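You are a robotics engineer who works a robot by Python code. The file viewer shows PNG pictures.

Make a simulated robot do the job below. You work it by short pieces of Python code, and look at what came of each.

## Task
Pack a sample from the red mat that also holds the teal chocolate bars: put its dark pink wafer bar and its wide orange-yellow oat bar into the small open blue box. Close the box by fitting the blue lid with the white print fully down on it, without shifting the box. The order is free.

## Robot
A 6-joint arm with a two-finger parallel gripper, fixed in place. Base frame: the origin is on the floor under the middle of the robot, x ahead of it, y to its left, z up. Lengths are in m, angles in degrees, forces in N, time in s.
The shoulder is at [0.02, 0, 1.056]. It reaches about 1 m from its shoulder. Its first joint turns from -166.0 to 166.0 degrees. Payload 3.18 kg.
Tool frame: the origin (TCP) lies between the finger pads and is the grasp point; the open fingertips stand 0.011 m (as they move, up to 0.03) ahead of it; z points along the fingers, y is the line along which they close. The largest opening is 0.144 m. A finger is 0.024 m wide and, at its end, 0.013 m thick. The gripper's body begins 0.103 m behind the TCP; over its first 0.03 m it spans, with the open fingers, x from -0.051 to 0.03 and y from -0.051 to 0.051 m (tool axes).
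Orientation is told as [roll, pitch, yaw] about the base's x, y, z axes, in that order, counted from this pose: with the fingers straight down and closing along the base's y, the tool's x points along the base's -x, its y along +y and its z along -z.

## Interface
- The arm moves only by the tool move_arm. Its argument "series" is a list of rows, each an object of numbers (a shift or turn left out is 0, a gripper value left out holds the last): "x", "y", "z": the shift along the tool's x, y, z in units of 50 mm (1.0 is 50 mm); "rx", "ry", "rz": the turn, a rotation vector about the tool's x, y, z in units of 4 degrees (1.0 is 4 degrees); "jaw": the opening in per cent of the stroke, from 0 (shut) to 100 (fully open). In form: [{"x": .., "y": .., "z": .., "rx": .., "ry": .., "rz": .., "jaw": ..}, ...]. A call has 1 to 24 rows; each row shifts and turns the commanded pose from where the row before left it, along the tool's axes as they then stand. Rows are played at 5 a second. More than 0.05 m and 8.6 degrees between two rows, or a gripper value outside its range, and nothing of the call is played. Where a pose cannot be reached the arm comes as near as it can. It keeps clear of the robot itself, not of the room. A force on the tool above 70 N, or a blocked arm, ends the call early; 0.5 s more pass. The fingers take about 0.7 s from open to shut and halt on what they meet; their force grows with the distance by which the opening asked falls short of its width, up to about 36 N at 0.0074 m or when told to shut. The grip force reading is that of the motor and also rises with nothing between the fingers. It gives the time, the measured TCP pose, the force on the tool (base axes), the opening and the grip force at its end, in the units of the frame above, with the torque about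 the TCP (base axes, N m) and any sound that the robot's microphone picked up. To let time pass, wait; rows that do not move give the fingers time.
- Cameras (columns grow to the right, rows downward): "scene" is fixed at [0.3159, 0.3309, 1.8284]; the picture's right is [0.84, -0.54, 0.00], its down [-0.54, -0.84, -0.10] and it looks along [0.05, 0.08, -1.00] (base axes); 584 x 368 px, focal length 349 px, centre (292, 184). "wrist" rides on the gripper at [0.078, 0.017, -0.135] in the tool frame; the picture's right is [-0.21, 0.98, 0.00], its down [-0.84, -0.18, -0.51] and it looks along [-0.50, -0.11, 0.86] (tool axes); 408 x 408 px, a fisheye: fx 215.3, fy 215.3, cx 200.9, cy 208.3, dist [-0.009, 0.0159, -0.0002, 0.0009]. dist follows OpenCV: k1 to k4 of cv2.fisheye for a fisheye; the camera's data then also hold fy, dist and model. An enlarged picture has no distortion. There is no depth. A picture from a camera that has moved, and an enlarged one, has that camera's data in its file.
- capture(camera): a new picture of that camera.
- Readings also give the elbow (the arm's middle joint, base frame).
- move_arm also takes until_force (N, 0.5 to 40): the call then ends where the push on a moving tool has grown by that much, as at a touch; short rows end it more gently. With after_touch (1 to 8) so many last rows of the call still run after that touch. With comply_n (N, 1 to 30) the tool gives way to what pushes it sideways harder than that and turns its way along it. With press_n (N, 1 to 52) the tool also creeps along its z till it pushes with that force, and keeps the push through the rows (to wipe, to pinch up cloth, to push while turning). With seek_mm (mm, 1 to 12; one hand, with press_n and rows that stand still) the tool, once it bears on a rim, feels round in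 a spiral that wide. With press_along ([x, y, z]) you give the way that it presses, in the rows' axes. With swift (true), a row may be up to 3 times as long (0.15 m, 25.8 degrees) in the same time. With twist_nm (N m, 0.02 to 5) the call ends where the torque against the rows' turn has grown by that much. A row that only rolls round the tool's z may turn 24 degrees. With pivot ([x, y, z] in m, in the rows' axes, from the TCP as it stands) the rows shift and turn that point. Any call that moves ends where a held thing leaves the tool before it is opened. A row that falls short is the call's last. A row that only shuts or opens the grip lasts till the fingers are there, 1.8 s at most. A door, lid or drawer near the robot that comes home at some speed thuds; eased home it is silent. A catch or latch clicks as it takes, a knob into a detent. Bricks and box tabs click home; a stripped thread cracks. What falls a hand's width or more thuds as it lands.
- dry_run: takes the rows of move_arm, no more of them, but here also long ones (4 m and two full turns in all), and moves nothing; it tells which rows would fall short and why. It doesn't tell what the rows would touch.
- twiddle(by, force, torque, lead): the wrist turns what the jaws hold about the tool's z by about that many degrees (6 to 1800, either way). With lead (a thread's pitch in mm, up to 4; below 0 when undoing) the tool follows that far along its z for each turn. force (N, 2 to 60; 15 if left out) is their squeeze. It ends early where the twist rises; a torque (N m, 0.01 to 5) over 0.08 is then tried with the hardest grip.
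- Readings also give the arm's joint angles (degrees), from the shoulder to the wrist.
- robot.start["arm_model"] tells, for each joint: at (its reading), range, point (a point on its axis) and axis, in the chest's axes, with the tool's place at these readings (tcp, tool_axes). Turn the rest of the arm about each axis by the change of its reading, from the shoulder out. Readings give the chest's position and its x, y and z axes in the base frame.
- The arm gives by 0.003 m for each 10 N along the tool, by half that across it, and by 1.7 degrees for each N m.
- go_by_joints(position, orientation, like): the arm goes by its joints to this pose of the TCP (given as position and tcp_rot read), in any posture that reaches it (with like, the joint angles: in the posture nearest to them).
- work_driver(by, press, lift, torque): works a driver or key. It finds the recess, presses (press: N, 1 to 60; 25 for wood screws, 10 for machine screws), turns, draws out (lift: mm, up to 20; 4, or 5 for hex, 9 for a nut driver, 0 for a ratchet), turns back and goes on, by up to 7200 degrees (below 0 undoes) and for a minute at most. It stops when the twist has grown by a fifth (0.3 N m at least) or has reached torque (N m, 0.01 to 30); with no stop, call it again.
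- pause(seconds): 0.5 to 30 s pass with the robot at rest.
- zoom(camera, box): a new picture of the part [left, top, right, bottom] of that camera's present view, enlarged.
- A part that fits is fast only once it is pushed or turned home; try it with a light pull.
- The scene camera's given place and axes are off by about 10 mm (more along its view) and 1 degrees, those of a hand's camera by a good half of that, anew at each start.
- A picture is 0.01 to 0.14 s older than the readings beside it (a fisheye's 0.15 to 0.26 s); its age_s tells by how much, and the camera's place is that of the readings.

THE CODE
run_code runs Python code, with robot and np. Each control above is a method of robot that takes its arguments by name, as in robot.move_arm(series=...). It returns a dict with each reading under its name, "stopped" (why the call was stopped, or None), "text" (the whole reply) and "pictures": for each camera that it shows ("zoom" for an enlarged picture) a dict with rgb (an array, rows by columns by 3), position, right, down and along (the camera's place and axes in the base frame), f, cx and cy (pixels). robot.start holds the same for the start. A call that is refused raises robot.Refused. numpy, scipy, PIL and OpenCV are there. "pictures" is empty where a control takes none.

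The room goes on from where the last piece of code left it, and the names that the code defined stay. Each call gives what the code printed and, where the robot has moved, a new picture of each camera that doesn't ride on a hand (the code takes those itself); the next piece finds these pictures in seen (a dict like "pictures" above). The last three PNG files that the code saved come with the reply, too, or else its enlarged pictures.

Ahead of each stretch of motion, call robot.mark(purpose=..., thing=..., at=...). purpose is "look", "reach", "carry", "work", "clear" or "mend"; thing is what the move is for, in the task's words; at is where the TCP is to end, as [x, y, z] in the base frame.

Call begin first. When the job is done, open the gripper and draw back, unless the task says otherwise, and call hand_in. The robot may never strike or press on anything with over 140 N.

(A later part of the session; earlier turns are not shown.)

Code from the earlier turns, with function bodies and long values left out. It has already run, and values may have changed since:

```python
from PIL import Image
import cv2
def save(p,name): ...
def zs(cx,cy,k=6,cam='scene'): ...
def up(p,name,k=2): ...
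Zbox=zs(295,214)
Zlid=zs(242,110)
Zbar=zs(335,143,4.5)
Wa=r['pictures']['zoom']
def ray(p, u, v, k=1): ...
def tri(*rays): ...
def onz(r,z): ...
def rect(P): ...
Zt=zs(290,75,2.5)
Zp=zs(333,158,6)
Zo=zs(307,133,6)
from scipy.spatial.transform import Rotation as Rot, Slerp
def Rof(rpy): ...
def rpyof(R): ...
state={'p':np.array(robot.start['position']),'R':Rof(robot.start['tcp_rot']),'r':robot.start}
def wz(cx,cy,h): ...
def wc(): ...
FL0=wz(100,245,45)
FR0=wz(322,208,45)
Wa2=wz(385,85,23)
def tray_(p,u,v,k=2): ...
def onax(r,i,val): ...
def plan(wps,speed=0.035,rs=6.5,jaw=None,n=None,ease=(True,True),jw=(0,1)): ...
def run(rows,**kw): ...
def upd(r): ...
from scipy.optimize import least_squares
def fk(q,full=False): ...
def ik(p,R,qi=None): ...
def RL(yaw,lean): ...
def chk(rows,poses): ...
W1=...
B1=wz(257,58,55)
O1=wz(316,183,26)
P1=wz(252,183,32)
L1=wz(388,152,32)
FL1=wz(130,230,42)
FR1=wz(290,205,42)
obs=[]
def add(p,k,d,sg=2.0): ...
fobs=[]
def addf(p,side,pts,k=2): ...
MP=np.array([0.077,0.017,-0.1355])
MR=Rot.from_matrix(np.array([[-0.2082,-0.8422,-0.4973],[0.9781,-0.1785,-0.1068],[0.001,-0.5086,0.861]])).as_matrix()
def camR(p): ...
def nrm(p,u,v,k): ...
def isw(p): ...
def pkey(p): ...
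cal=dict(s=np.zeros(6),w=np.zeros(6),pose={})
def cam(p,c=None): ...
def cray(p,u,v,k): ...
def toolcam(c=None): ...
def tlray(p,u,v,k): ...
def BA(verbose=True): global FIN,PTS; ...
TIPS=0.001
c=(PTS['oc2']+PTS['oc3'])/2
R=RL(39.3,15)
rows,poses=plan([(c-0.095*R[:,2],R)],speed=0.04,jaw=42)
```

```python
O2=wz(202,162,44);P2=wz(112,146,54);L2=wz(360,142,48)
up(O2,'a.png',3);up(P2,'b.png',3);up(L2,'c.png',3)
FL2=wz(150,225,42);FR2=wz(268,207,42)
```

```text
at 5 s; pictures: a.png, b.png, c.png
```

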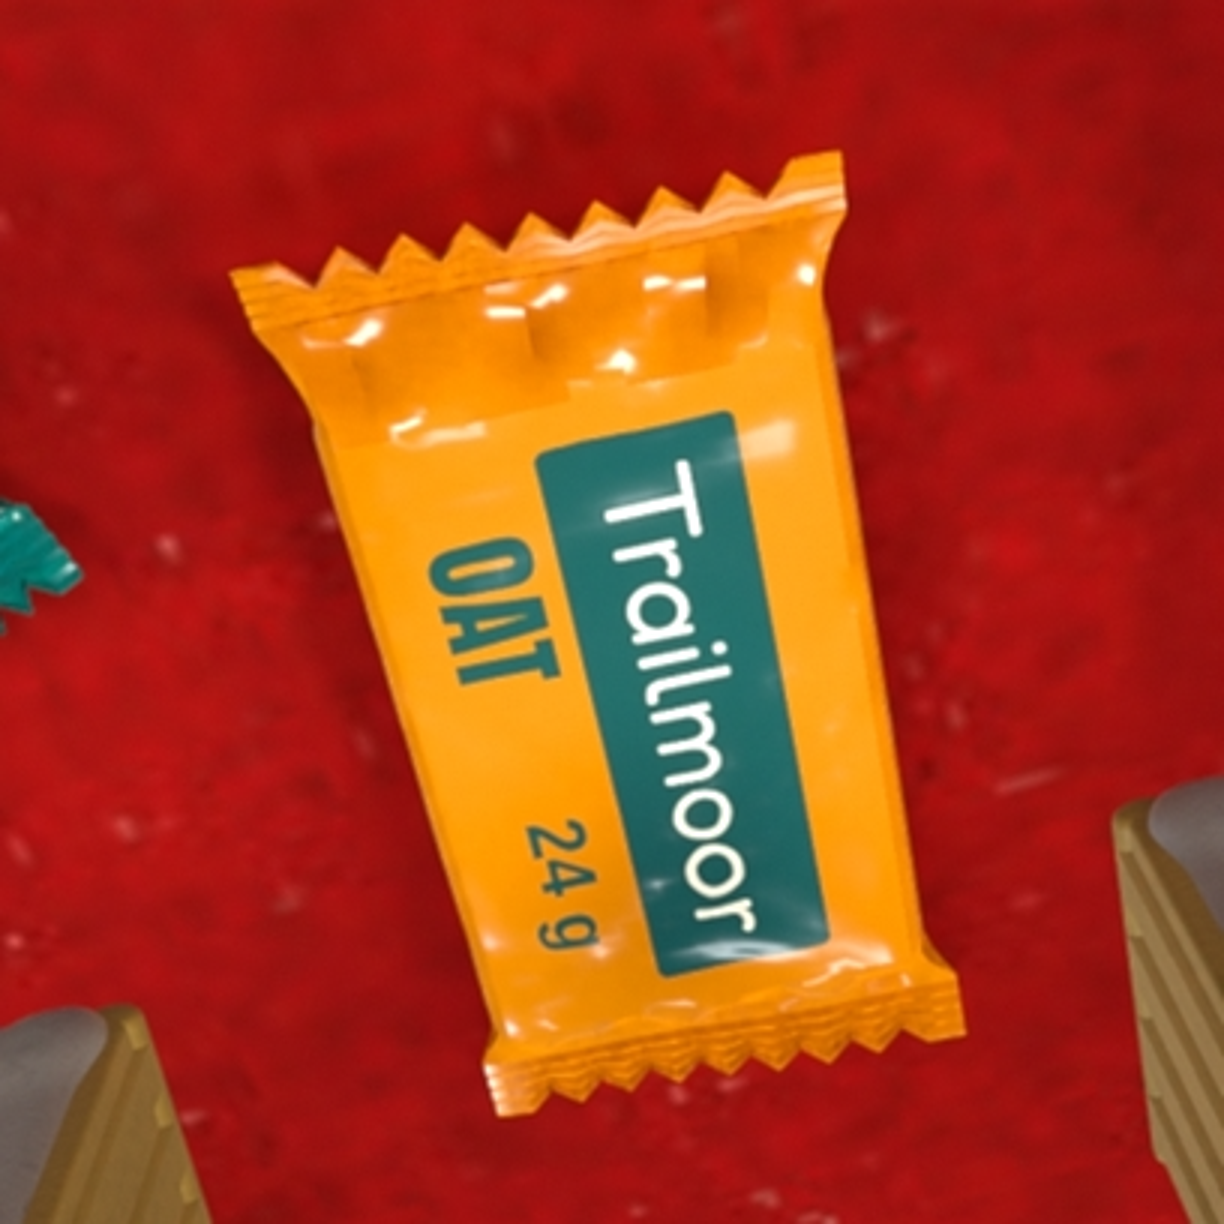

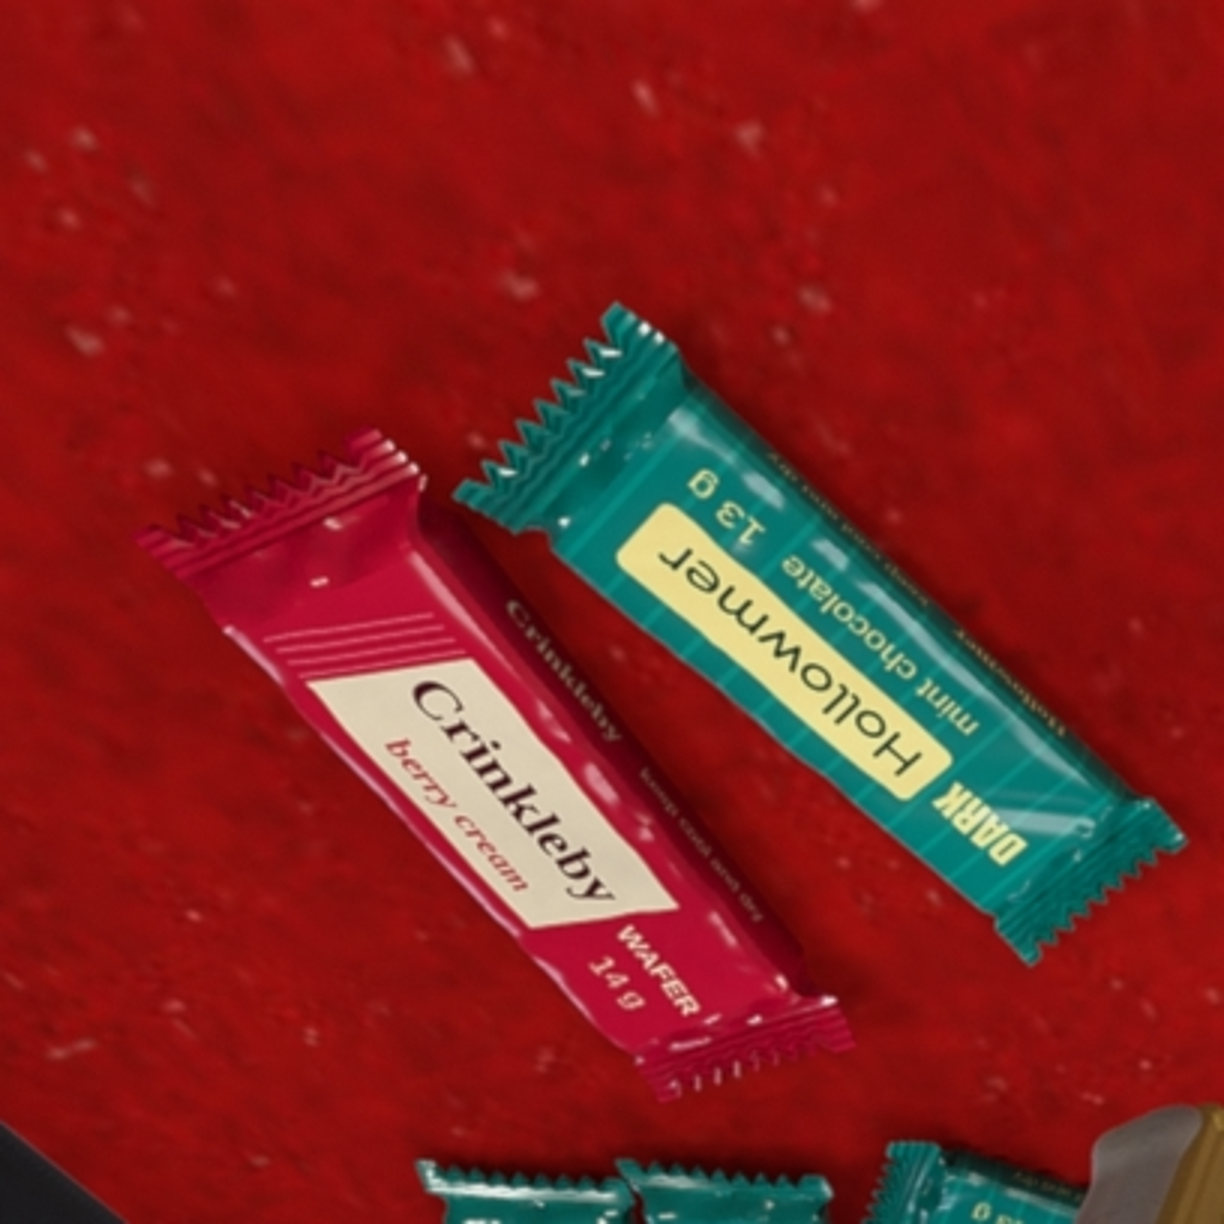

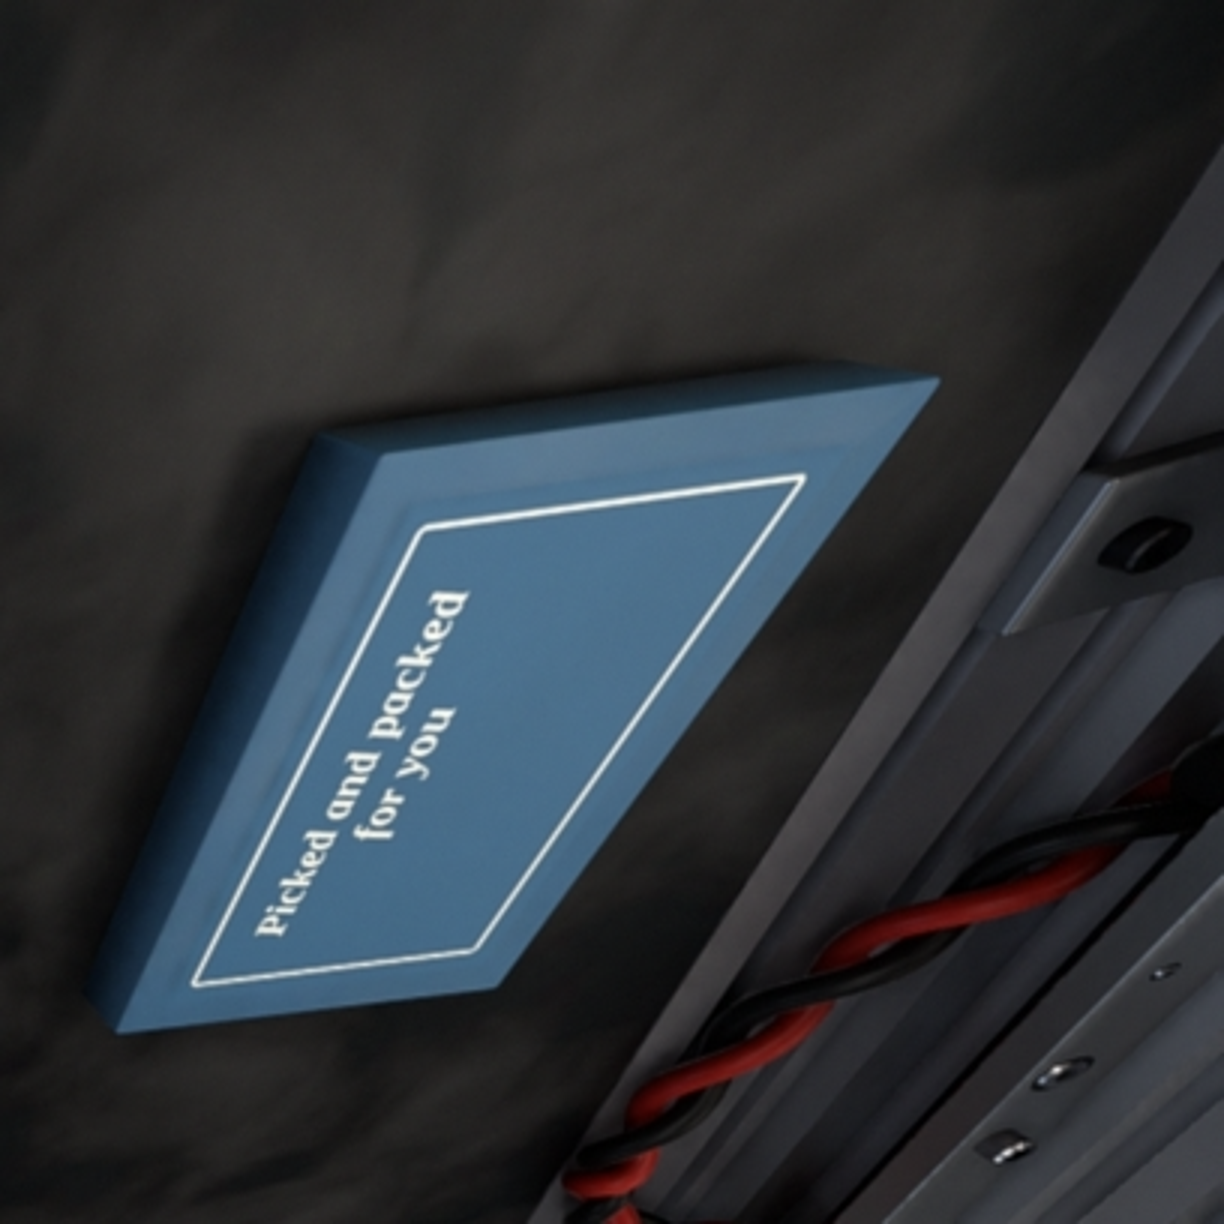

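```python
up(FL2,'a.png',2);up(FR2,'b.png',2)
T2=wz(230,290,55);up(T2,'c.png',3)
```

```text
at 5 s; pictures: a.png, b.png, c.png
```

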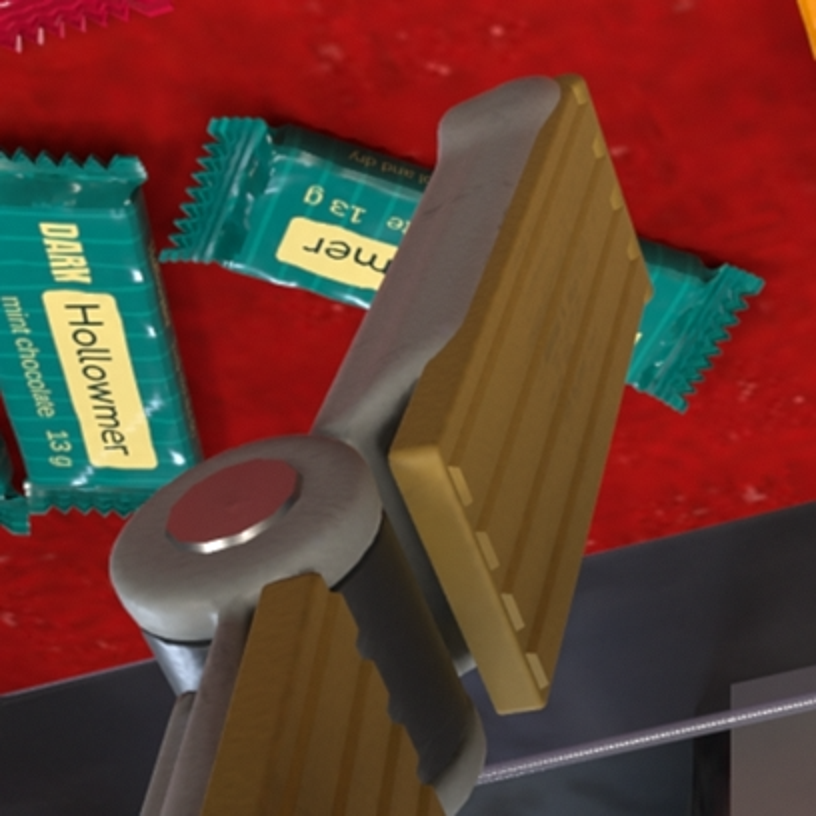

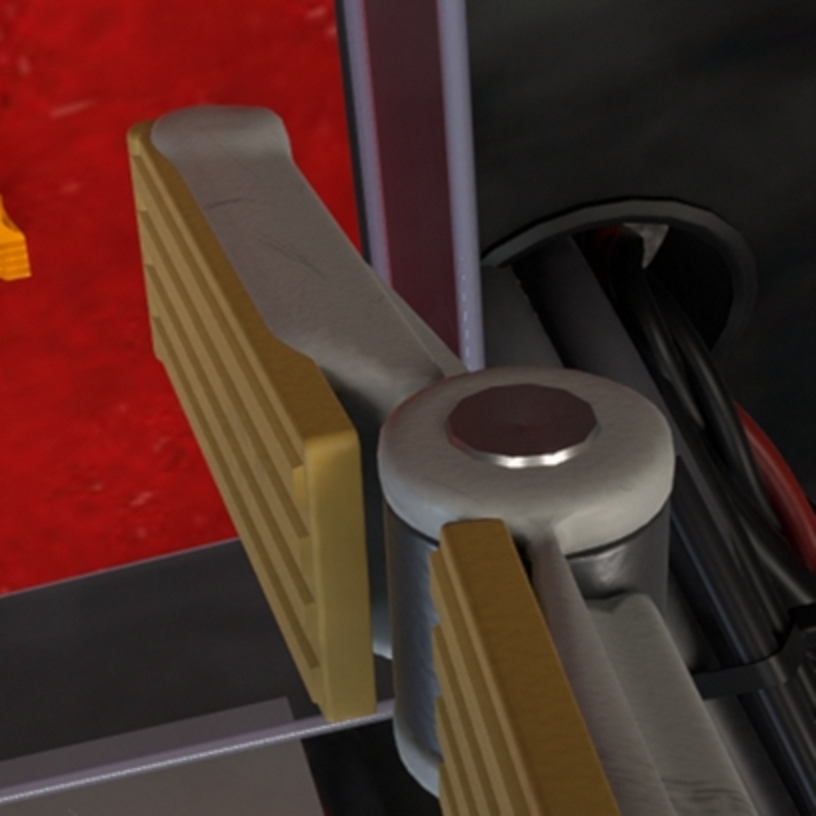

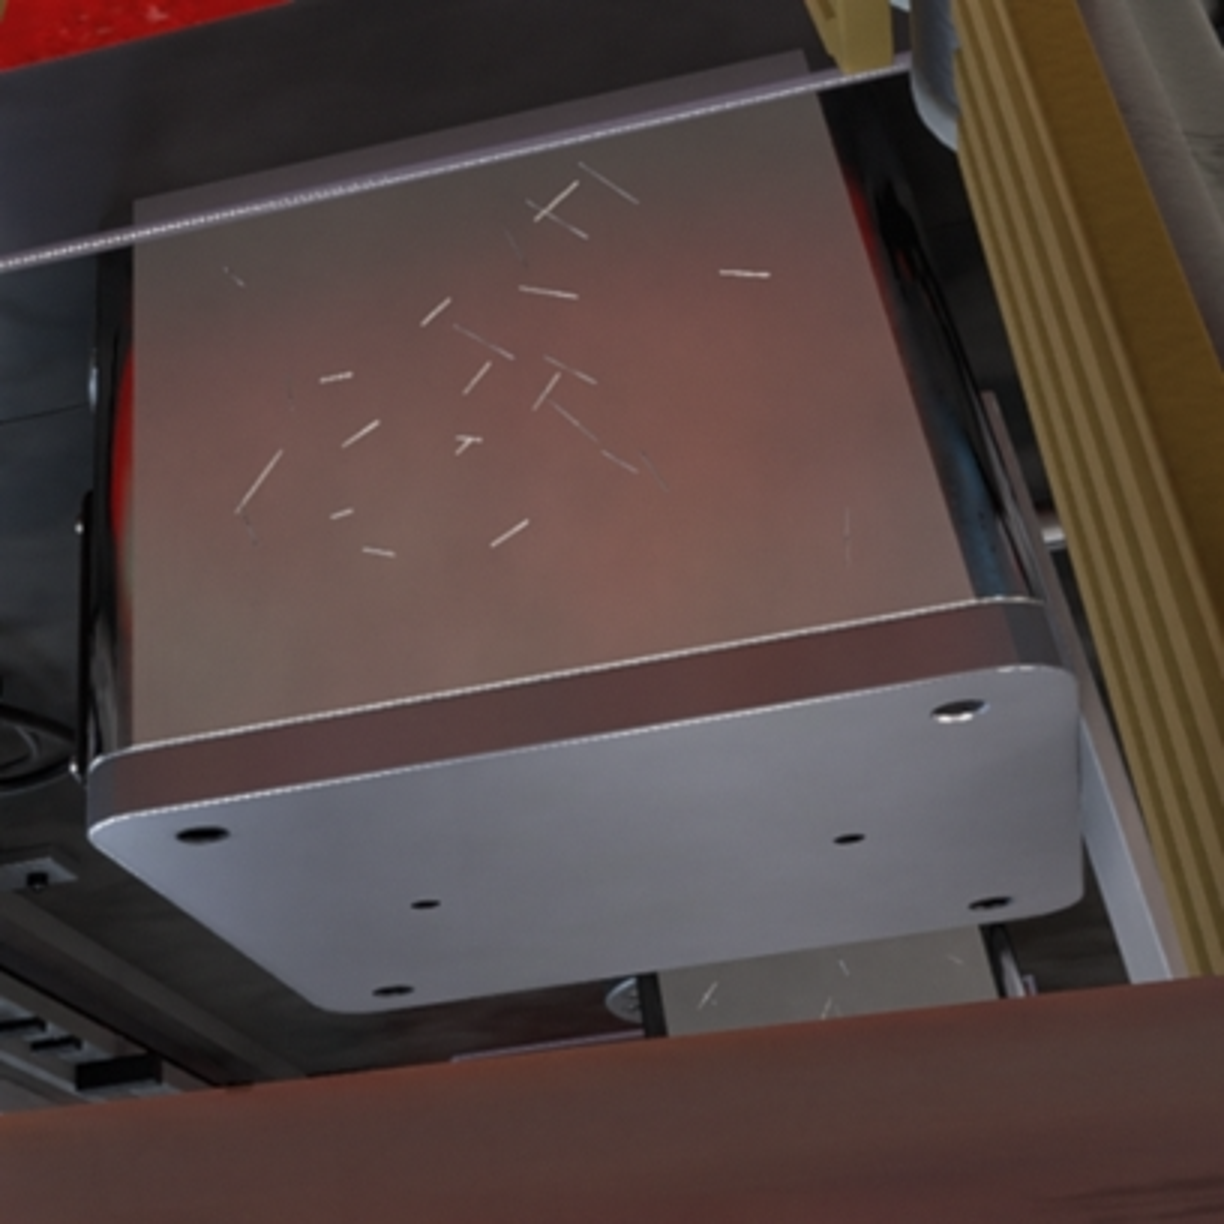

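```python
add(O2,3,dict(o1=(732,411),o2=(663,978),oc1=(841,151),oc2=(229,272),oc3=(966,1034),oc4=(498,1117),m1=(167,545),m2=(763,1202)),4)
add(Zbar,2,dict(oc4=(432,181)))
add(O1,3,dict(m1=(141,629),m2=(978,916)),4)
add(P2,3,dict(p1=(471,657),p2=(307,682),p3=(531,928),p4=(678,910),pc1=(134,537),pc2=(372,426),tc1=(617,301),tc2=(453,494),tc3=(1032,967),tc4=(1188,845),m3=(86,342),m4=(520,286),m5=(815,298),m6=(158,468),m7=(749,133)),4)
add(Zp,2,dict(tc4=(400,205)))
add(P1,3,dict(m3=(146,296),m4=(685,124),m5=(994,108),m6=(570,309),m7=(1049,59)),4)
add(L2,3,dict(l1=(422,528),l2=(194,985),l3=(476,950),l4=(805,476),lc1=(382,454),lc2=(118,1034),lc3=(497,987),lc4=(941,377)),3)
add(T2,3,dict(h1=(202,834),h2=(959,710),h3=(425,904),h4=(848,839),h5=(392,991),h6=(990,903)),3)
add(Zt,2,dict(h1=(906,301),h2=(682,256),h3=(886,189),h4=(745,160.5),h5=(948,95),h6=(727,50.5)),1.5)
addf(FL2,-1,[(581,76),(653,294),(545,708),(438,453)]);addf(FR2,1,[(127,131),(155,352),(328,721),(307,443)])
sol=BA()
```

```text
rms 3.529625806058372 max 39.39163922842323 frms 0.5295409407739528
scene [ 0.0028 -0.0032 -0.0145  0.0084 -0.0118 -0.0005] 
wrist [-0.0048 -0.003   0.0079  0.0122  0.0025  0.0041] sd [0.0003 0.0008 0.0011 0.0036 0.0017 0.001 ] 
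toolcam [ 0.0766  0.012  -0.1272] 
finger [0.0118 0.0115 0.0564 0.0002 0.0019] [0.0604, 0.0931, 0.1435] [0.0293 0.0256 0.0109]
bB [0.3162 0.282  0.8303] [0.0007 0.0006 0.0017]
bL [0.2672 0.3806 0.8298] [0.0008 0.0008 0.0024]
bR [0.3875 0.3175 0.8309] [0.0008 0.0007 0.0016]
bT [0.3391 0.4162 0.8297] [0.0008 0.0009 0.0024]
h1 [0.6966 0.6156 0.9094] [0.0016 0.0011 0.0016]
h2 [0.6061 0.7055 0.9102] [0.0013 0.0014 0.0015]
h3 [0.724  0.6763 0.9093] [0.0017 0.0013 0.0017]
h4 [0.6669 0.7334 0.9098] [0.0015 0.0015 0.0017]
h5 [0.7846 0.7038 0.9089] [0.0019 0.0015 0.0019]
h6 [0.6947 0.7943 0.9094] [0.0017 0.0018 0.0019]
l1 [0.3404 0.6537 0.8117] [0.0008 0.0014 0.0018]
l2 [0.4168 0.7052 0.8111] [0.0009 0.0015 0.0018]
l3 [0.3826 0.7565 0.8112] [0.0009 0.0018 0.0018]
l4 [0.3059 0.7052 0.8111] [0.0009 0.0016 0.0018]
lc1 [0.3374 0.6362 0.8117] [0.0008 0.0013 0.0018]
lc2 [0.4338 0.702  0.8106] [0.001  0.0015 0.0018]
lc3 [0.3859 0.7737 0.8105] [0.001  0.0019 0.0018]
lc4 [0.2894 0.7085 0.8108] [0.0009 0.0016 0.0018]
m1 [0.4979 0.4963 0.7997] [0.0011 0.0008 0.0016]
m2 [0.4862 0.5387 0.872 ] [0.001  0.0009 0.0015]
m3 [0.4973 0.3628 0.7989] [0.001  0.0006 0.0015]
m4 [0.4708 0.4031 0.7992] [0.0009 0.0006 0.0016]
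m5 [0.4641 0.4311 0.7947] [0.0012 0.0008 0.0017]
m6 [0.4744 0.3852 0.8345] [0.0014 0.0007 0.0016]
m7 [0.4531 0.4254 0.8093] [0.0012 0.0007 0.0017]
o1 [0.4607 0.5281 0.8142] [0.0009 0.0008 0.0016]
o2 [0.5118 0.5502 0.8134] [0.0011 0.0009 0.0016]
oc1 [0.4401 0.5256 0.8135] [0.0009 0.0008 0.0016]
oc2 [0.4689 0.4902 0.8105] [0.0009 0.0007 0.0016]
oc3 [0.5084 0.5818 0.8092] [0.0011 0.0011 0.0016]
oc4 [0.5382 0.5469 0.8067] [0.0014 0.001  0.002 ]
p1 [0.5095 0.406  0.8118] [0.001  0.0006 0.0015]
p2 [0.5211 0.3893 0.8114] [0.001  0.0006 0.0015]
p3 [0.5457 0.4163 0.8115] [0.0011 0.0007 0.0015]
p4 [0.5345 0.4327 0.8117] [0.001  0.0007 0.0015]
pc1 [0.5136 0.3703 0.8072] [0.001  0.0006 0.0014]
pc2 [0.4882 0.3935 0.8089] [0.0009 0.0006 0.0015]
tc1 [0.4647 0.414  0.8067] [0.0009 0.0006 0.0015]
tc2 [0.4933 0.4008 0.8067] [0.0009 0.0006 0.0014]
tc3 [0.5284 0.4773 0.8056] [0.0011 0.0008 0.0015]
tc4 [0.4992 0.49   0.8079] [0.0012 0.0008 0.0024]
at 5 s; pictures: none, as the robot has not moved
```

```python
obs[:]=[o for o in obs if o[0] not in('m2','m5','m6','m7')]
sol=BA()
def proj(p,X):
    o,R=cam(p);q=(np.asarray(X)-o)@R
    if p.get('model')=='fisheye':
        K=np.array([[p['f'],0,p['cx']],[0,p['fy'],p['cy']],[0,0,1]])
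        n=(q[...,:2]/q[...,2:]);return cv2.fisheye.distortPoints(n.reshape(-1,1,2),K,np.array(p['dist'])).reshape(n.shape)
    return q[...,:2]/q[...,2:]*p['f']+[p['cx'],p['cy']]
def ortho(p,c,yaw,hw,hh,res=0.0002):
    a=np.radians(yaw);ex=np.array([np.cos(a),np.sin(a),0]);ey=np.array([-np.sin(a),np.cos(a),0])
    U,V=np.meshgrid(np.arange(-hw,hw,res)+res/2,np.arange(hh,-hh,-res)-res/2)
    uv=proj(p,np.array(c)+U[...,None]*ex+V[...,None]*ey).astype(np.float32)-0.5
    return cv2.remap(p['rgb'],uv[...,0],uv[...,1],cv2.INTER_CUBIC)
def hp(a): 
    a=a.astype(float).sum(2);return cv2.GaussianBlur(a,(0,0),1.5)-cv2.GaussianBlur(a,(0,0),8)
for (A_,B_,c) in ((O1,O2,[0.475,0.575]),(O1,O2,[0.502,0.498]),(P1,P2,[0.48,0.365]),(P1,P2,[0.555,0.385])):
    zz=np.arange(0.79,0.81,0.0005);sc=[np.corrcoef(hp(ortho(A_,c+[z],40,.012,.007,.0003)).ravel(),hp(ortho(B_,c+[z],40,.012,.007,.0003)).ravel())[0,1] for z in zz]
    print(c,zz[np.nanargmax(sc)],np.nanmax(sc))
print('box',rect([PTS[k] for k in('bT','bR','bB','bL')]))
print('lid',rect([PTS[k] for k in('lc1','lc2','lc3','lc4')]))
V=np.array([0,0,1.])
print('box base',tri(cray(Wa2,531,496,2),(PTS['bB'],V)),tri(cray(Wa2,526,715,2),(PTS['bR'],V)))
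print('lid base',tri(cray(L2,316,433,3),(PTS['lc1'],V)),tri(cray(L2,85,997,3),(PTS['lc2'],V)))
oc=np.mean([PTS[k] for k in('oc1','oc2','oc3','oc4')],0);print(oc)
def grid(im,hw,hh,res=0.0002,step=0.01):
    im=im.copy()
    for x in np.arange(-0.2,0.2,step):
        u=int(round((x+hw)/res));v=int(round((hh-x)/res));col=(255,255,255) if abs(x)<1e-6 else (130,130,130)
        if 0<=u<im.shape[1]: im[::4,u]=col
        if 0<=v<im.shape[0]: im[v,::4]=col
    return im
Image.fromarray(np.vstack([grid(ortho(p,[oc[0],oc[1],0.809],39.3,.06,.04,.0001),.06,.04,.0001) for p in (O2,Zo)])).save('a.png')
```

```text
rms 0.4072279456899742 max 1.8923077754859758 frms 0.5515389464240383
scene [ 0.0041 -0.0031 -0.0149  0.0084 -0.013  -0.0002] 
wrist [-0.0047 -0.0029  0.0078  0.0134  0.0018  0.0041] sd [0.0003 0.0008 0.0011 0.0036 0.0017 0.001 ] 
toolcam [ 0.0765  0.0121 -0.1273] 
finger [0.0118 0.0115 0.0566 0.0003 0.0019] [0.0604, 0.0931, 0.1435] [0.0294 0.0257 0.0109]
bB [0.3161 0.2819 0.8305] [0.0007 0.0006 0.0017]
bL [0.2671 0.3805 0.8297] [0.0008 0.0008 0.0024]
bR [0.3874 0.3174 0.8311] [0.0008 0.0007 0.0016]
bT [0.339  0.4161 0.8297] [0.0008 0.0009 0.0024]
h1 [0.6968 0.6155 0.909 ] [0.0016 0.0011 0.0016]
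h2 [0.6063 0.7055 0.9099] [0.0013 0.0014 0.0015]
h3 [0.7243 0.6762 0.9088] [0.0017 0.0013 0.0017]
h4 [0.6672 0.7335 0.9092] [0.0015 0.0015 0.0017]
h5 [0.785  0.7038 0.9083] [0.0019 0.0014 0.0019]
h6 [0.6951 0.7944 0.9088] [0.0017 0.0018 0.0019]
l1 [0.3403 0.6538 0.8114] [0.0008 0.0014 0.0018]
l2 [0.4168 0.7054 0.8107] [0.001  0.0015 0.0018]
l3 [0.3826 0.7568 0.8108] [0.0009 0.0018 0.0018]
l4 [0.3058 0.7053 0.811 ] [0.0009 0.0016 0.0018]
lc1 [0.3373 0.6363 0.8115] [0.0008 0.0013 0.0018]
lc2 [0.4338 0.7022 0.8102] [0.001  0.0015 0.0018]
lc3 [0.3859 0.774  0.8101] [0.001  0.0019 0.0018]
lc4 [0.2893 0.7086 0.8107] [0.0009 0.0016 0.0018]
m1 [0.4978 0.4962 0.7995] [0.0011 0.0008 0.0016]
m3 [0.4971 0.3625 0.799 ] [0.001  0.0006 0.0015]
m4 [0.4707 0.4029 0.7992] [0.0009 0.0006 0.0015]
o1 [0.4607 0.5281 0.8139] [0.0009 0.0008 0.0016]
o2 [0.5118 0.5502 0.813 ] [0.0011 0.0009 0.0016]
oc1 [0.44   0.5256 0.8131] [0.0009 0.0008 0.0016]
oc2 [0.4688 0.4901 0.8103] [0.0009 0.0007 0.0016]
oc3 [0.5084 0.5818 0.8088] [0.0011 0.0011 0.0017]
oc4 [0.5382 0.5468 0.8065] [0.0014 0.001  0.002 ]
p1 [0.5094 0.4058 0.8117] [0.001  0.0006 0.0015]
p2 [0.521  0.3891 0.8114] [0.001  0.0006 0.0015]
p3 [0.5456 0.4161 0.8114] [0.0011 0.0007 0.0015]
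p4 [0.5344 0.4325 0.8116] [0.001  0.0007 0.0015]
pc1 [0.5134 0.3701 0.8072] [0.001  0.0006 0.0014]
pc2 [0.488  0.3933 0.8089] [0.0009 0.0006 0.0015]
tc1 [0.4646 0.4138 0.8066] [0.0009 0.0006 0.0015]
tc2 [0.4931 0.4006 0.8066] [0.0009 0.0006 0.0014]
tc3 [0.5284 0.4772 0.8054] [0.0011 0.0008 0.0015]
tc4 [0.4991 0.4899 0.8077] [0.0012 0.0008 0.0024]
[0.475, 0.575] 0.799499999999999 0.9841349711596347
[0.502, 0.498] 0.8049999999999984 0.5512810790801058
[0.48, 0.365] 0.7999999999999989 0.288164366922726
[0.555, 0.385] 0.798999999999999 0.9673646679297948
box (array([0.3274, 0.3489, 0.8303]), [0.1099, 0.0796, 0.1101, 0.0803], [-63.9, -153.5, 116.4, 26.3])
lid (array([0.3616, 0.7053, 0.8106]), [0.1168, 0.0864, 0.1167, 0.0868], [34.3, 123.7, -145.9, -56.4])
box base (array([0.3162, 0.2819, 0.7975]), [0.0001, 0.0001]) (array([0.3869, 0.3174, 0.7957]), [0.0004, 0.0004])
lid base (array([0.3374, 0.6363, 0.7958]), [0.0001, 0.0001]) (array([0.4337, 0.7022, 0.7955]), [0.0001, 0.0001])
[0.4889 0.5361 0.8097]
at 5 s; pictures: a.png
```

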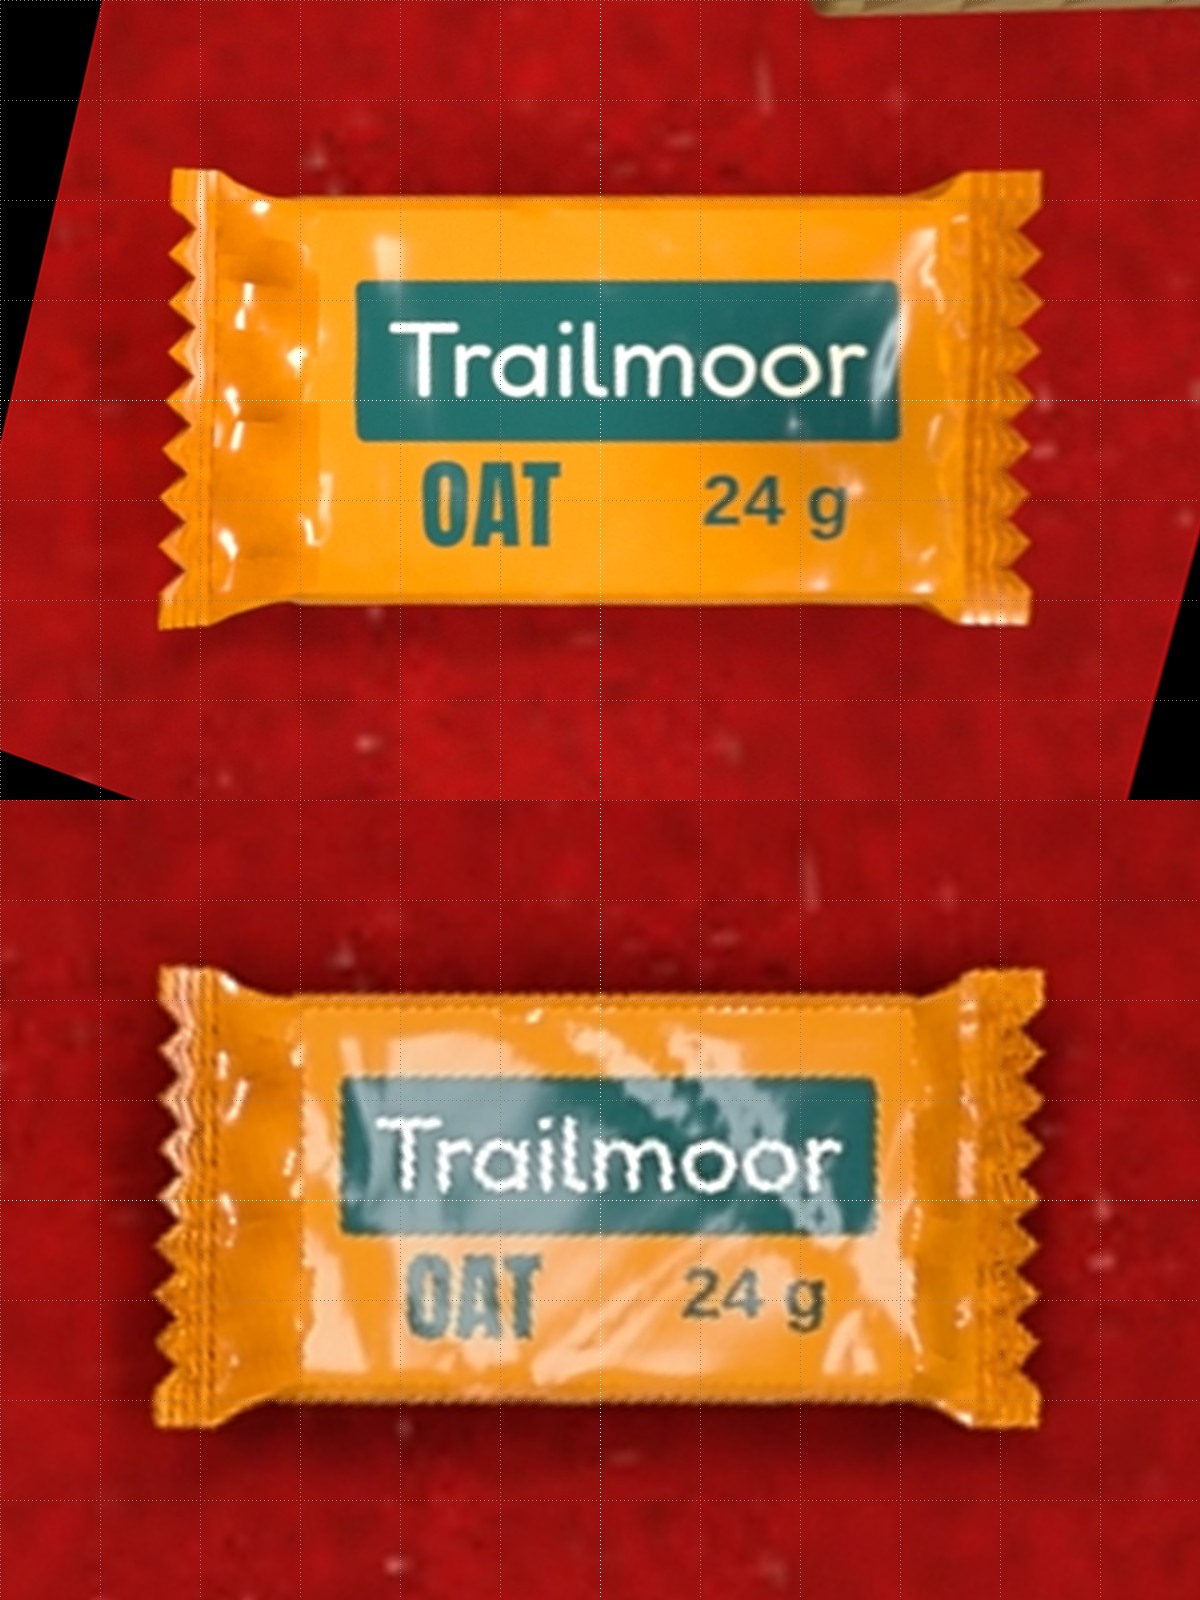

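```python
def ex(yaw): return np.array([np.cos(np.radians(yaw)),np.sin(np.radians(yaw)),0])
def fl(p): return [round(float(x),4) for x in p]
def J(op): return op/0.1436*100
R=RL(39.3,15);tip=np.array([0.4889,0.5361,0.8038])+0.001*ex(39.3);g=tip-0.030*R[:,2]
rows,poses=plan([(g,R)],speed=0.022,jaw=J(0.054))
if chk(rows,poses):
    robot.mark(purpose='reach',thing='wide orange-yellow oat bar',at=fl(g))
    r=run(rows);print('aim',g)
    if abs(r['force'][2])<4 and np.linalg.norm(state['p']-g)<0.003:
        r=run([dict(jaw=J(0.037))])
    W3=wc();O3=wz(205,190,70);up(O3,'a.png',3)
```

```text
n 6 qmin [-49.9  47.1   0.   71.3  -4.3  39.7  12.6] qmax [-49.9  54.3   0.   73.7  -3.4  44.6  13.6]
max step 0.017519512789880478 0.09152078754967868
every row is in reach
clock: 6.7
position: [0.4833, 0.5304, 0.8381]
tcp_rot: [0.3, -15.5, 39.3]
force: [-1.2, -2.2, 9.0]
moment: [-0.03, 0.2, 0.04]
opening: 0.0545
finger_force: 0.4
joint angles: [-49.9, 53.6, 0.0, 72.2, -4.1, 39.0, 13.3]
elbow: [0.239, 0.2564, 1.2572]
joints allow a turn about the tool's z of: [150.0, -180.0]
chest position: [-0.0009, -0.0005, 1.0564]
chest axes: [[1.0, 0.0, 0.0001], [0.0, 1.0, 0.0002], [-0.0001, -0.0002, 1.0]]
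aim [0.4837 0.5318 0.8328]
at 7 s; pictures: scene, a.png
```

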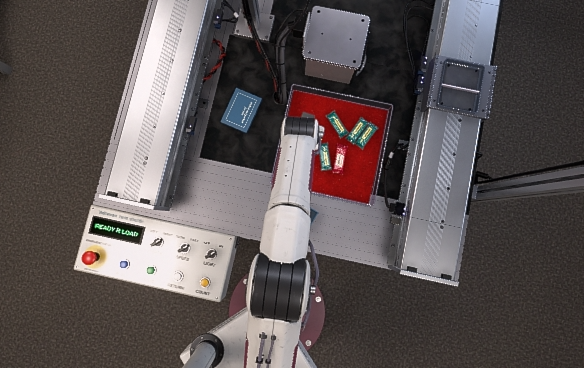

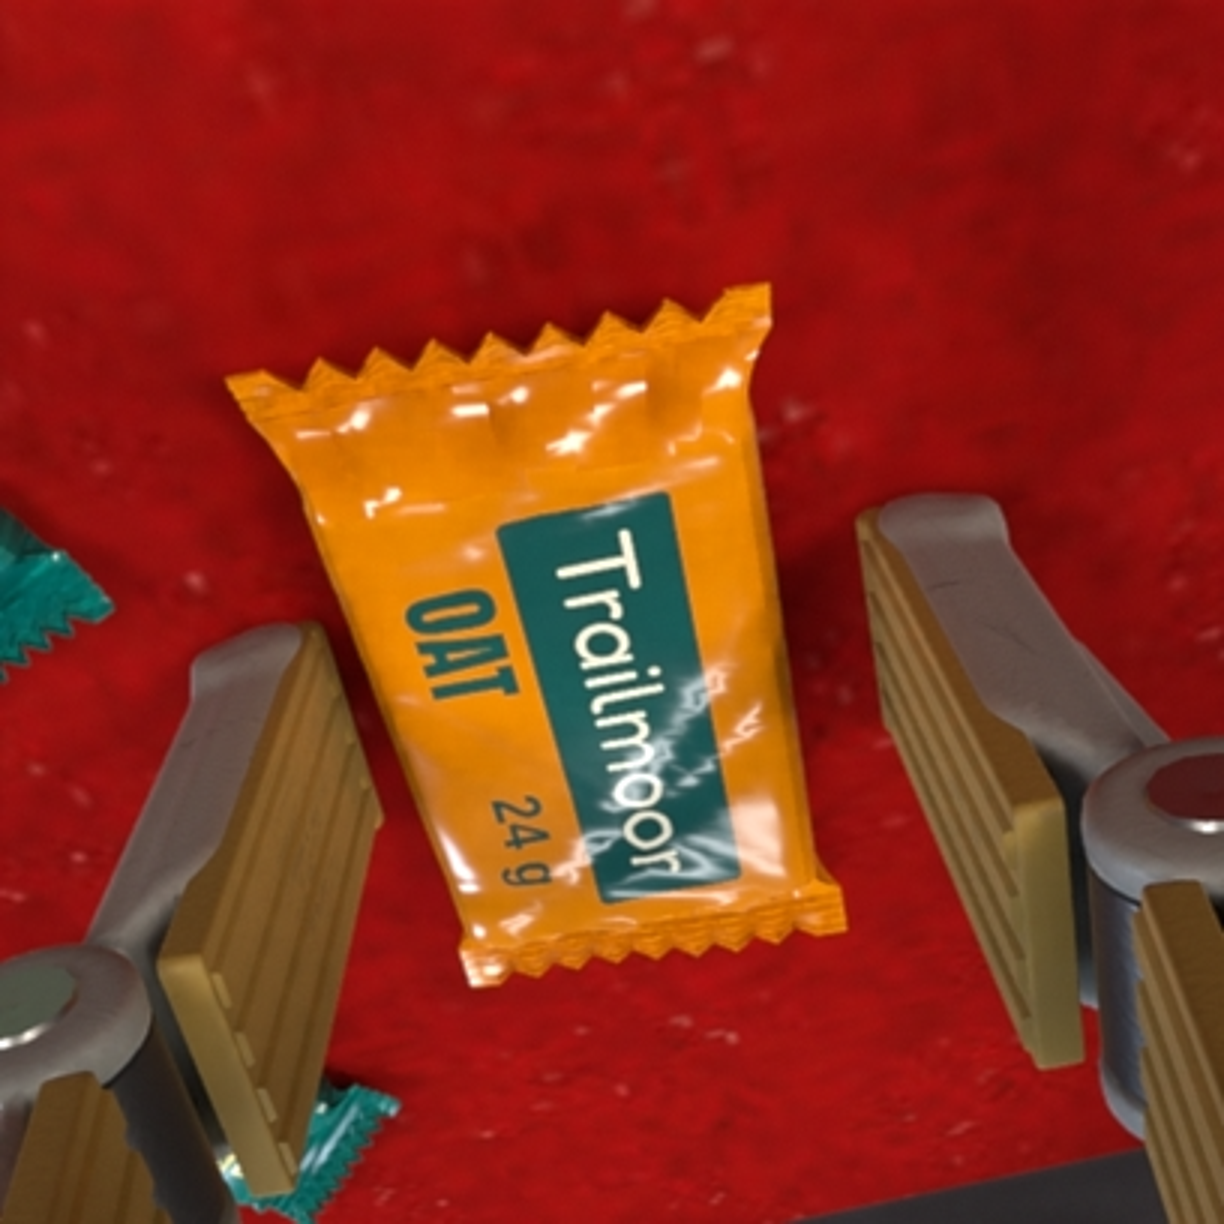

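```python
add(O3,3,dict(o1=(667,492),o2=(602,903),oc1=(769,283),oc2=(224,378),oc3=(846,931),oc4=(470,988),m1=(195,580),m8=(795,409)),3)
add(O2,3,dict(m8=(878,325)),4)
fobs.append((O3,-1,1,0,320,623,3));fobs.append((O3,-1,-1,0,384,820,3));fobs.append((O3,-1,1,1,201,961,3));fobs.append((O3,-1,-1,1,295,1190,3))
fobs.append((O3,1,1,0,856,518,3));fobs.append((O3,1,-1,0,884,724,3));fobs.append((O3,1,1,1,1016,811,3));fobs.append((O3,1,-1,1,1037,1068,3))
sol=BA()
for sd in(-1,1): print(state['p']+state['R']@np.array([0.012,sd*0.027,FIN[1][0.0545]]))
Image.fromarray(grid(ortho(O3,[oc[0],oc[1],PTS['m1'][2]],39.3,.06,.05,.0001),.06,.05,.0001)).save('a.png')
FL3=wz(165,195,18);FR3=wz(243,180,18);up(FL3,'b.png');up(FR3,'c.png')
```

```text
rms 0.6403083636155882 max 5.884494905870917 frms 0.5077926777631321
scene [ 0.0019 -0.0054 -0.0108  0.0071 -0.0092  0.0022] 
wrist [-0.0047 -0.004   0.0084  0.0066  0.0025  0.0056] sd [0.0002 0.0007 0.001  0.0028 0.0015 0.001 ] 
toolcam [ 0.0772  0.0122 -0.1263] 
finger [ 0.0118  0.0115  0.0558 -0.      0.0019] [0.0545, 0.0604, 0.0931, 0.1435] [0.0293 0.0291 0.0254 0.0108]
bB [0.3177 0.2823 0.8298] [0.0007 0.0006 0.0016]
bL [0.2692 0.3807 0.8292] [0.0008 0.0008 0.0023]
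bR [0.3889 0.3175 0.8309] [0.0007 0.0006 0.0016]
bT [0.3409 0.416  0.8298] [0.0007 0.0009 0.0023]
h1 [0.6965 0.613  0.9118] [0.0015 0.0012 0.0014]
h2 [0.6068 0.7025 0.9124] [0.0013 0.0015 0.0014]
h3 [0.7237 0.673  0.9121] [0.0017 0.0014 0.0015]
h4 [0.6671 0.7299 0.9124] [0.0015 0.0016 0.0015]
h5 [0.7838 0.7    0.9122] [0.0019 0.0015 0.0016]
h6 [0.6947 0.79   0.9124] [0.0017 0.0019 0.0016]
l1 [0.343  0.6521 0.8127] [0.0008 0.0014 0.0017]
l2 [0.419  0.7028 0.8129] [0.0009 0.0016 0.0017]
l3 [0.3852 0.7539 0.813 ] [0.0009 0.0019 0.0017]
l4 [0.3088 0.7034 0.8122] [0.0009 0.0016 0.0018]
lc1 [0.3399 0.6347 0.8126] [0.0007 0.0014 0.0018]
lc2 [0.4359 0.6995 0.8126] [0.0009 0.0016 0.0017]
lc3 [0.3885 0.7709 0.8124] [0.0009 0.0019 0.0018]
lc4 [0.2924 0.7067 0.8118] [0.0009 0.0016 0.0018]
m1 [0.4994 0.4951 0.8017] [0.0009 0.0007 0.0015]
m3 [0.4984 0.3623 0.8002] [0.0009 0.0006 0.0015]
m4 [0.4721 0.4025 0.8004] [0.0008 0.0006 0.0015]
m8 [0.4545 0.5368 0.807 ] [0.0015 0.0016 0.0033]
o1 [0.4623 0.5269 0.8156] [0.0008 0.0009 0.0015]
o2 [0.5129 0.5481 0.8158] [0.0009 0.0009 0.0014]
oc1 [0.4418 0.5246 0.8145] [0.0008 0.0009 0.0016]
oc2 [0.4702 0.4889 0.812 ] [0.0008 0.0007 0.0014]
oc3 [0.5097 0.5794 0.8119] [0.001  0.0011 0.0015]
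oc4 [0.5389 0.5445 0.81  ] [0.0012 0.001  0.0016]
p1 [0.5106 0.4052 0.8132] [0.0009 0.0006 0.0015]
p2 [0.5221 0.3886 0.8128] [0.0009 0.0006 0.0015]
p3 [0.5466 0.4154 0.8132] [0.0009 0.0007 0.0015]
p4 [0.5354 0.4317 0.8134] [0.0009 0.0007 0.0015]
pc1 [0.5146 0.3697 0.8084] [0.0008 0.0006 0.0014]
pc2 [0.4893 0.3928 0.8102] [0.0008 0.0006 0.0015]
tc1 [0.4661 0.4133 0.8077] [0.0008 0.0006 0.0014]
tc2 [0.4945 0.4001 0.8078] [0.0008 0.0006 0.0014]
tc3 [0.5297 0.4761 0.807 ] [0.0009 0.0008 0.0015]
tc4 [0.5005 0.4888 0.8096] [0.0011 0.0008 0.0023]
[0.4974 0.5073 0.8065]
[0.4632 0.549  0.8068]
at 7 s; pictures: a.png, b.png, c.png
```

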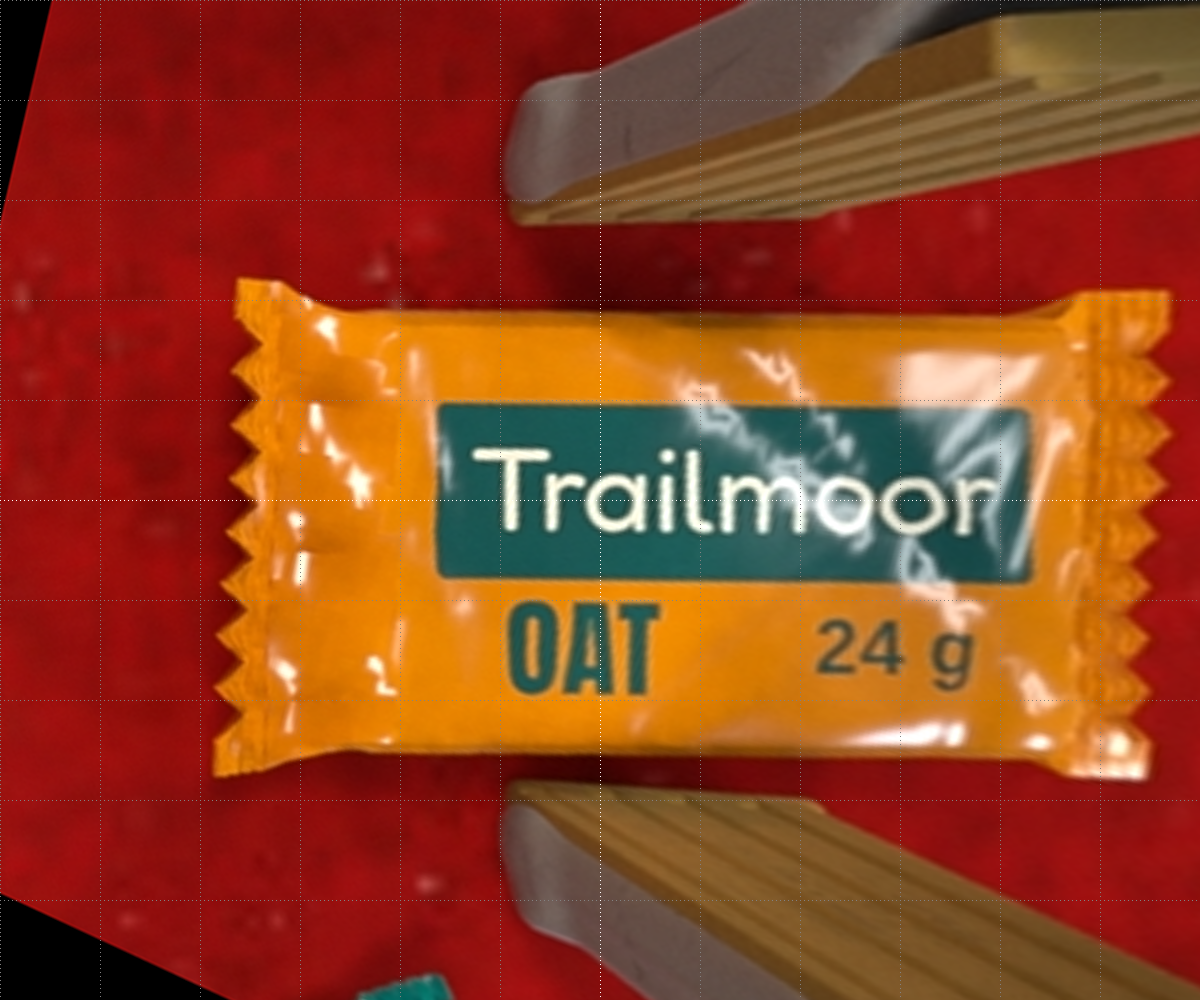

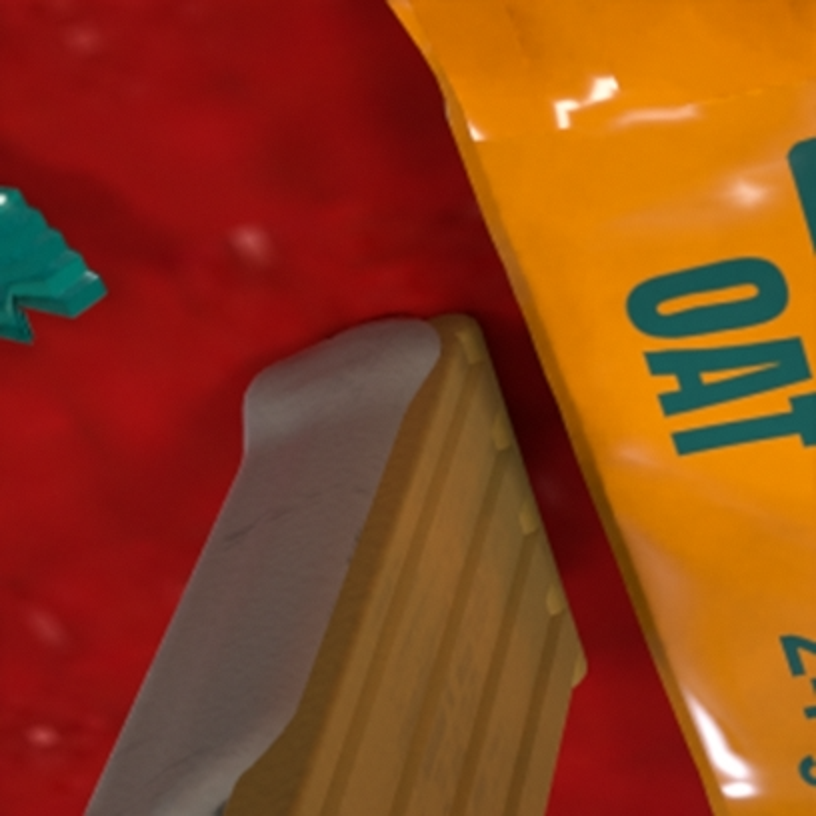

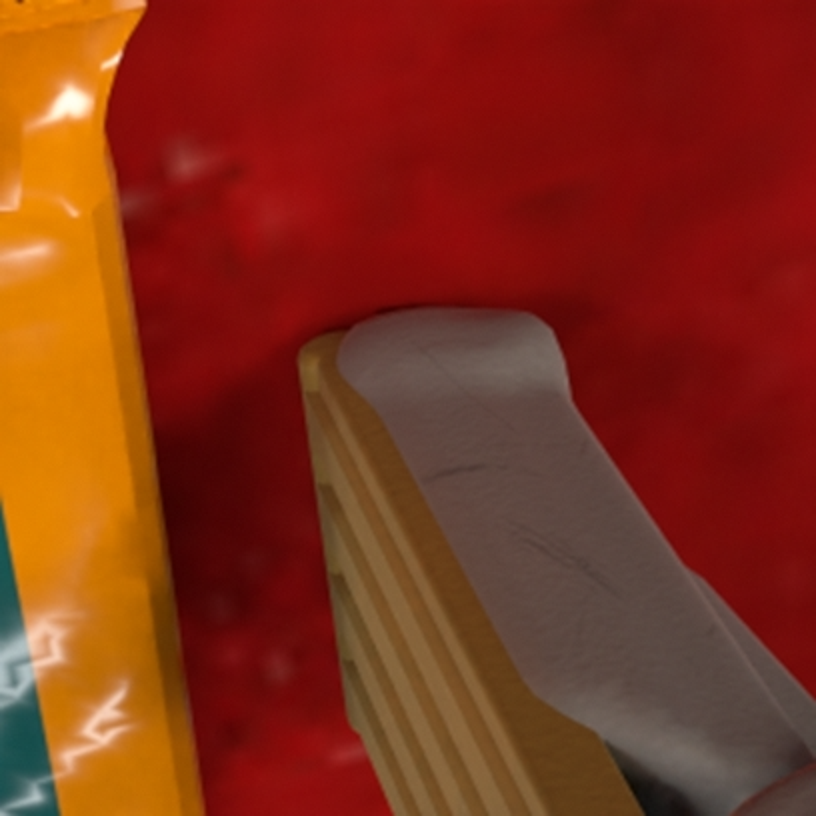

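```python
def row(dw=(0,0,0),**k):
    d=state['R'].T@np.array(dw,float)/0.05
    return dict(x=float(d[0]),y=float(d[1]),z=float(d[2]),**k)
d=np.array([0,0,0.0025])-0.0012*state['R'][:,1]
print('aim from measured',state['p']+d)
r=run([row(d,jaw=J(0.049)),dict(jaw=J(0.0365))])
O4=wz(205,190,70);up(O4,'a.png',3)
```

```text
aim from measured [0.4841 0.5295 0.8406]
clock: 8.0
position: [0.4834, 0.5312, 0.8366]
tcp_rot: [0.2, -15.3, 39.3]
force: [-0.4, 0.7, 7.1]
moment: [0.07, 0.07, 0.02]
opening: 0.0399
finger_force: 17.5
joint angles: [-49.8, 53.7, 0.0, 71.9, -4.0, 39.5, 13.2]
elbow: [0.239, 0.2564, 1.2572]
joints allow a turn about the tool's z of: [160.0, -180.0]
chest position: [-0.0009, -0.0004, 1.0564]
chest axes: [[1.0, 0.0, 0.0001], [0.0, 1.0, 0.0001], [-0.0001, -0.0001, 1.0]]
at 8 s; pictures: scene, a.png
```

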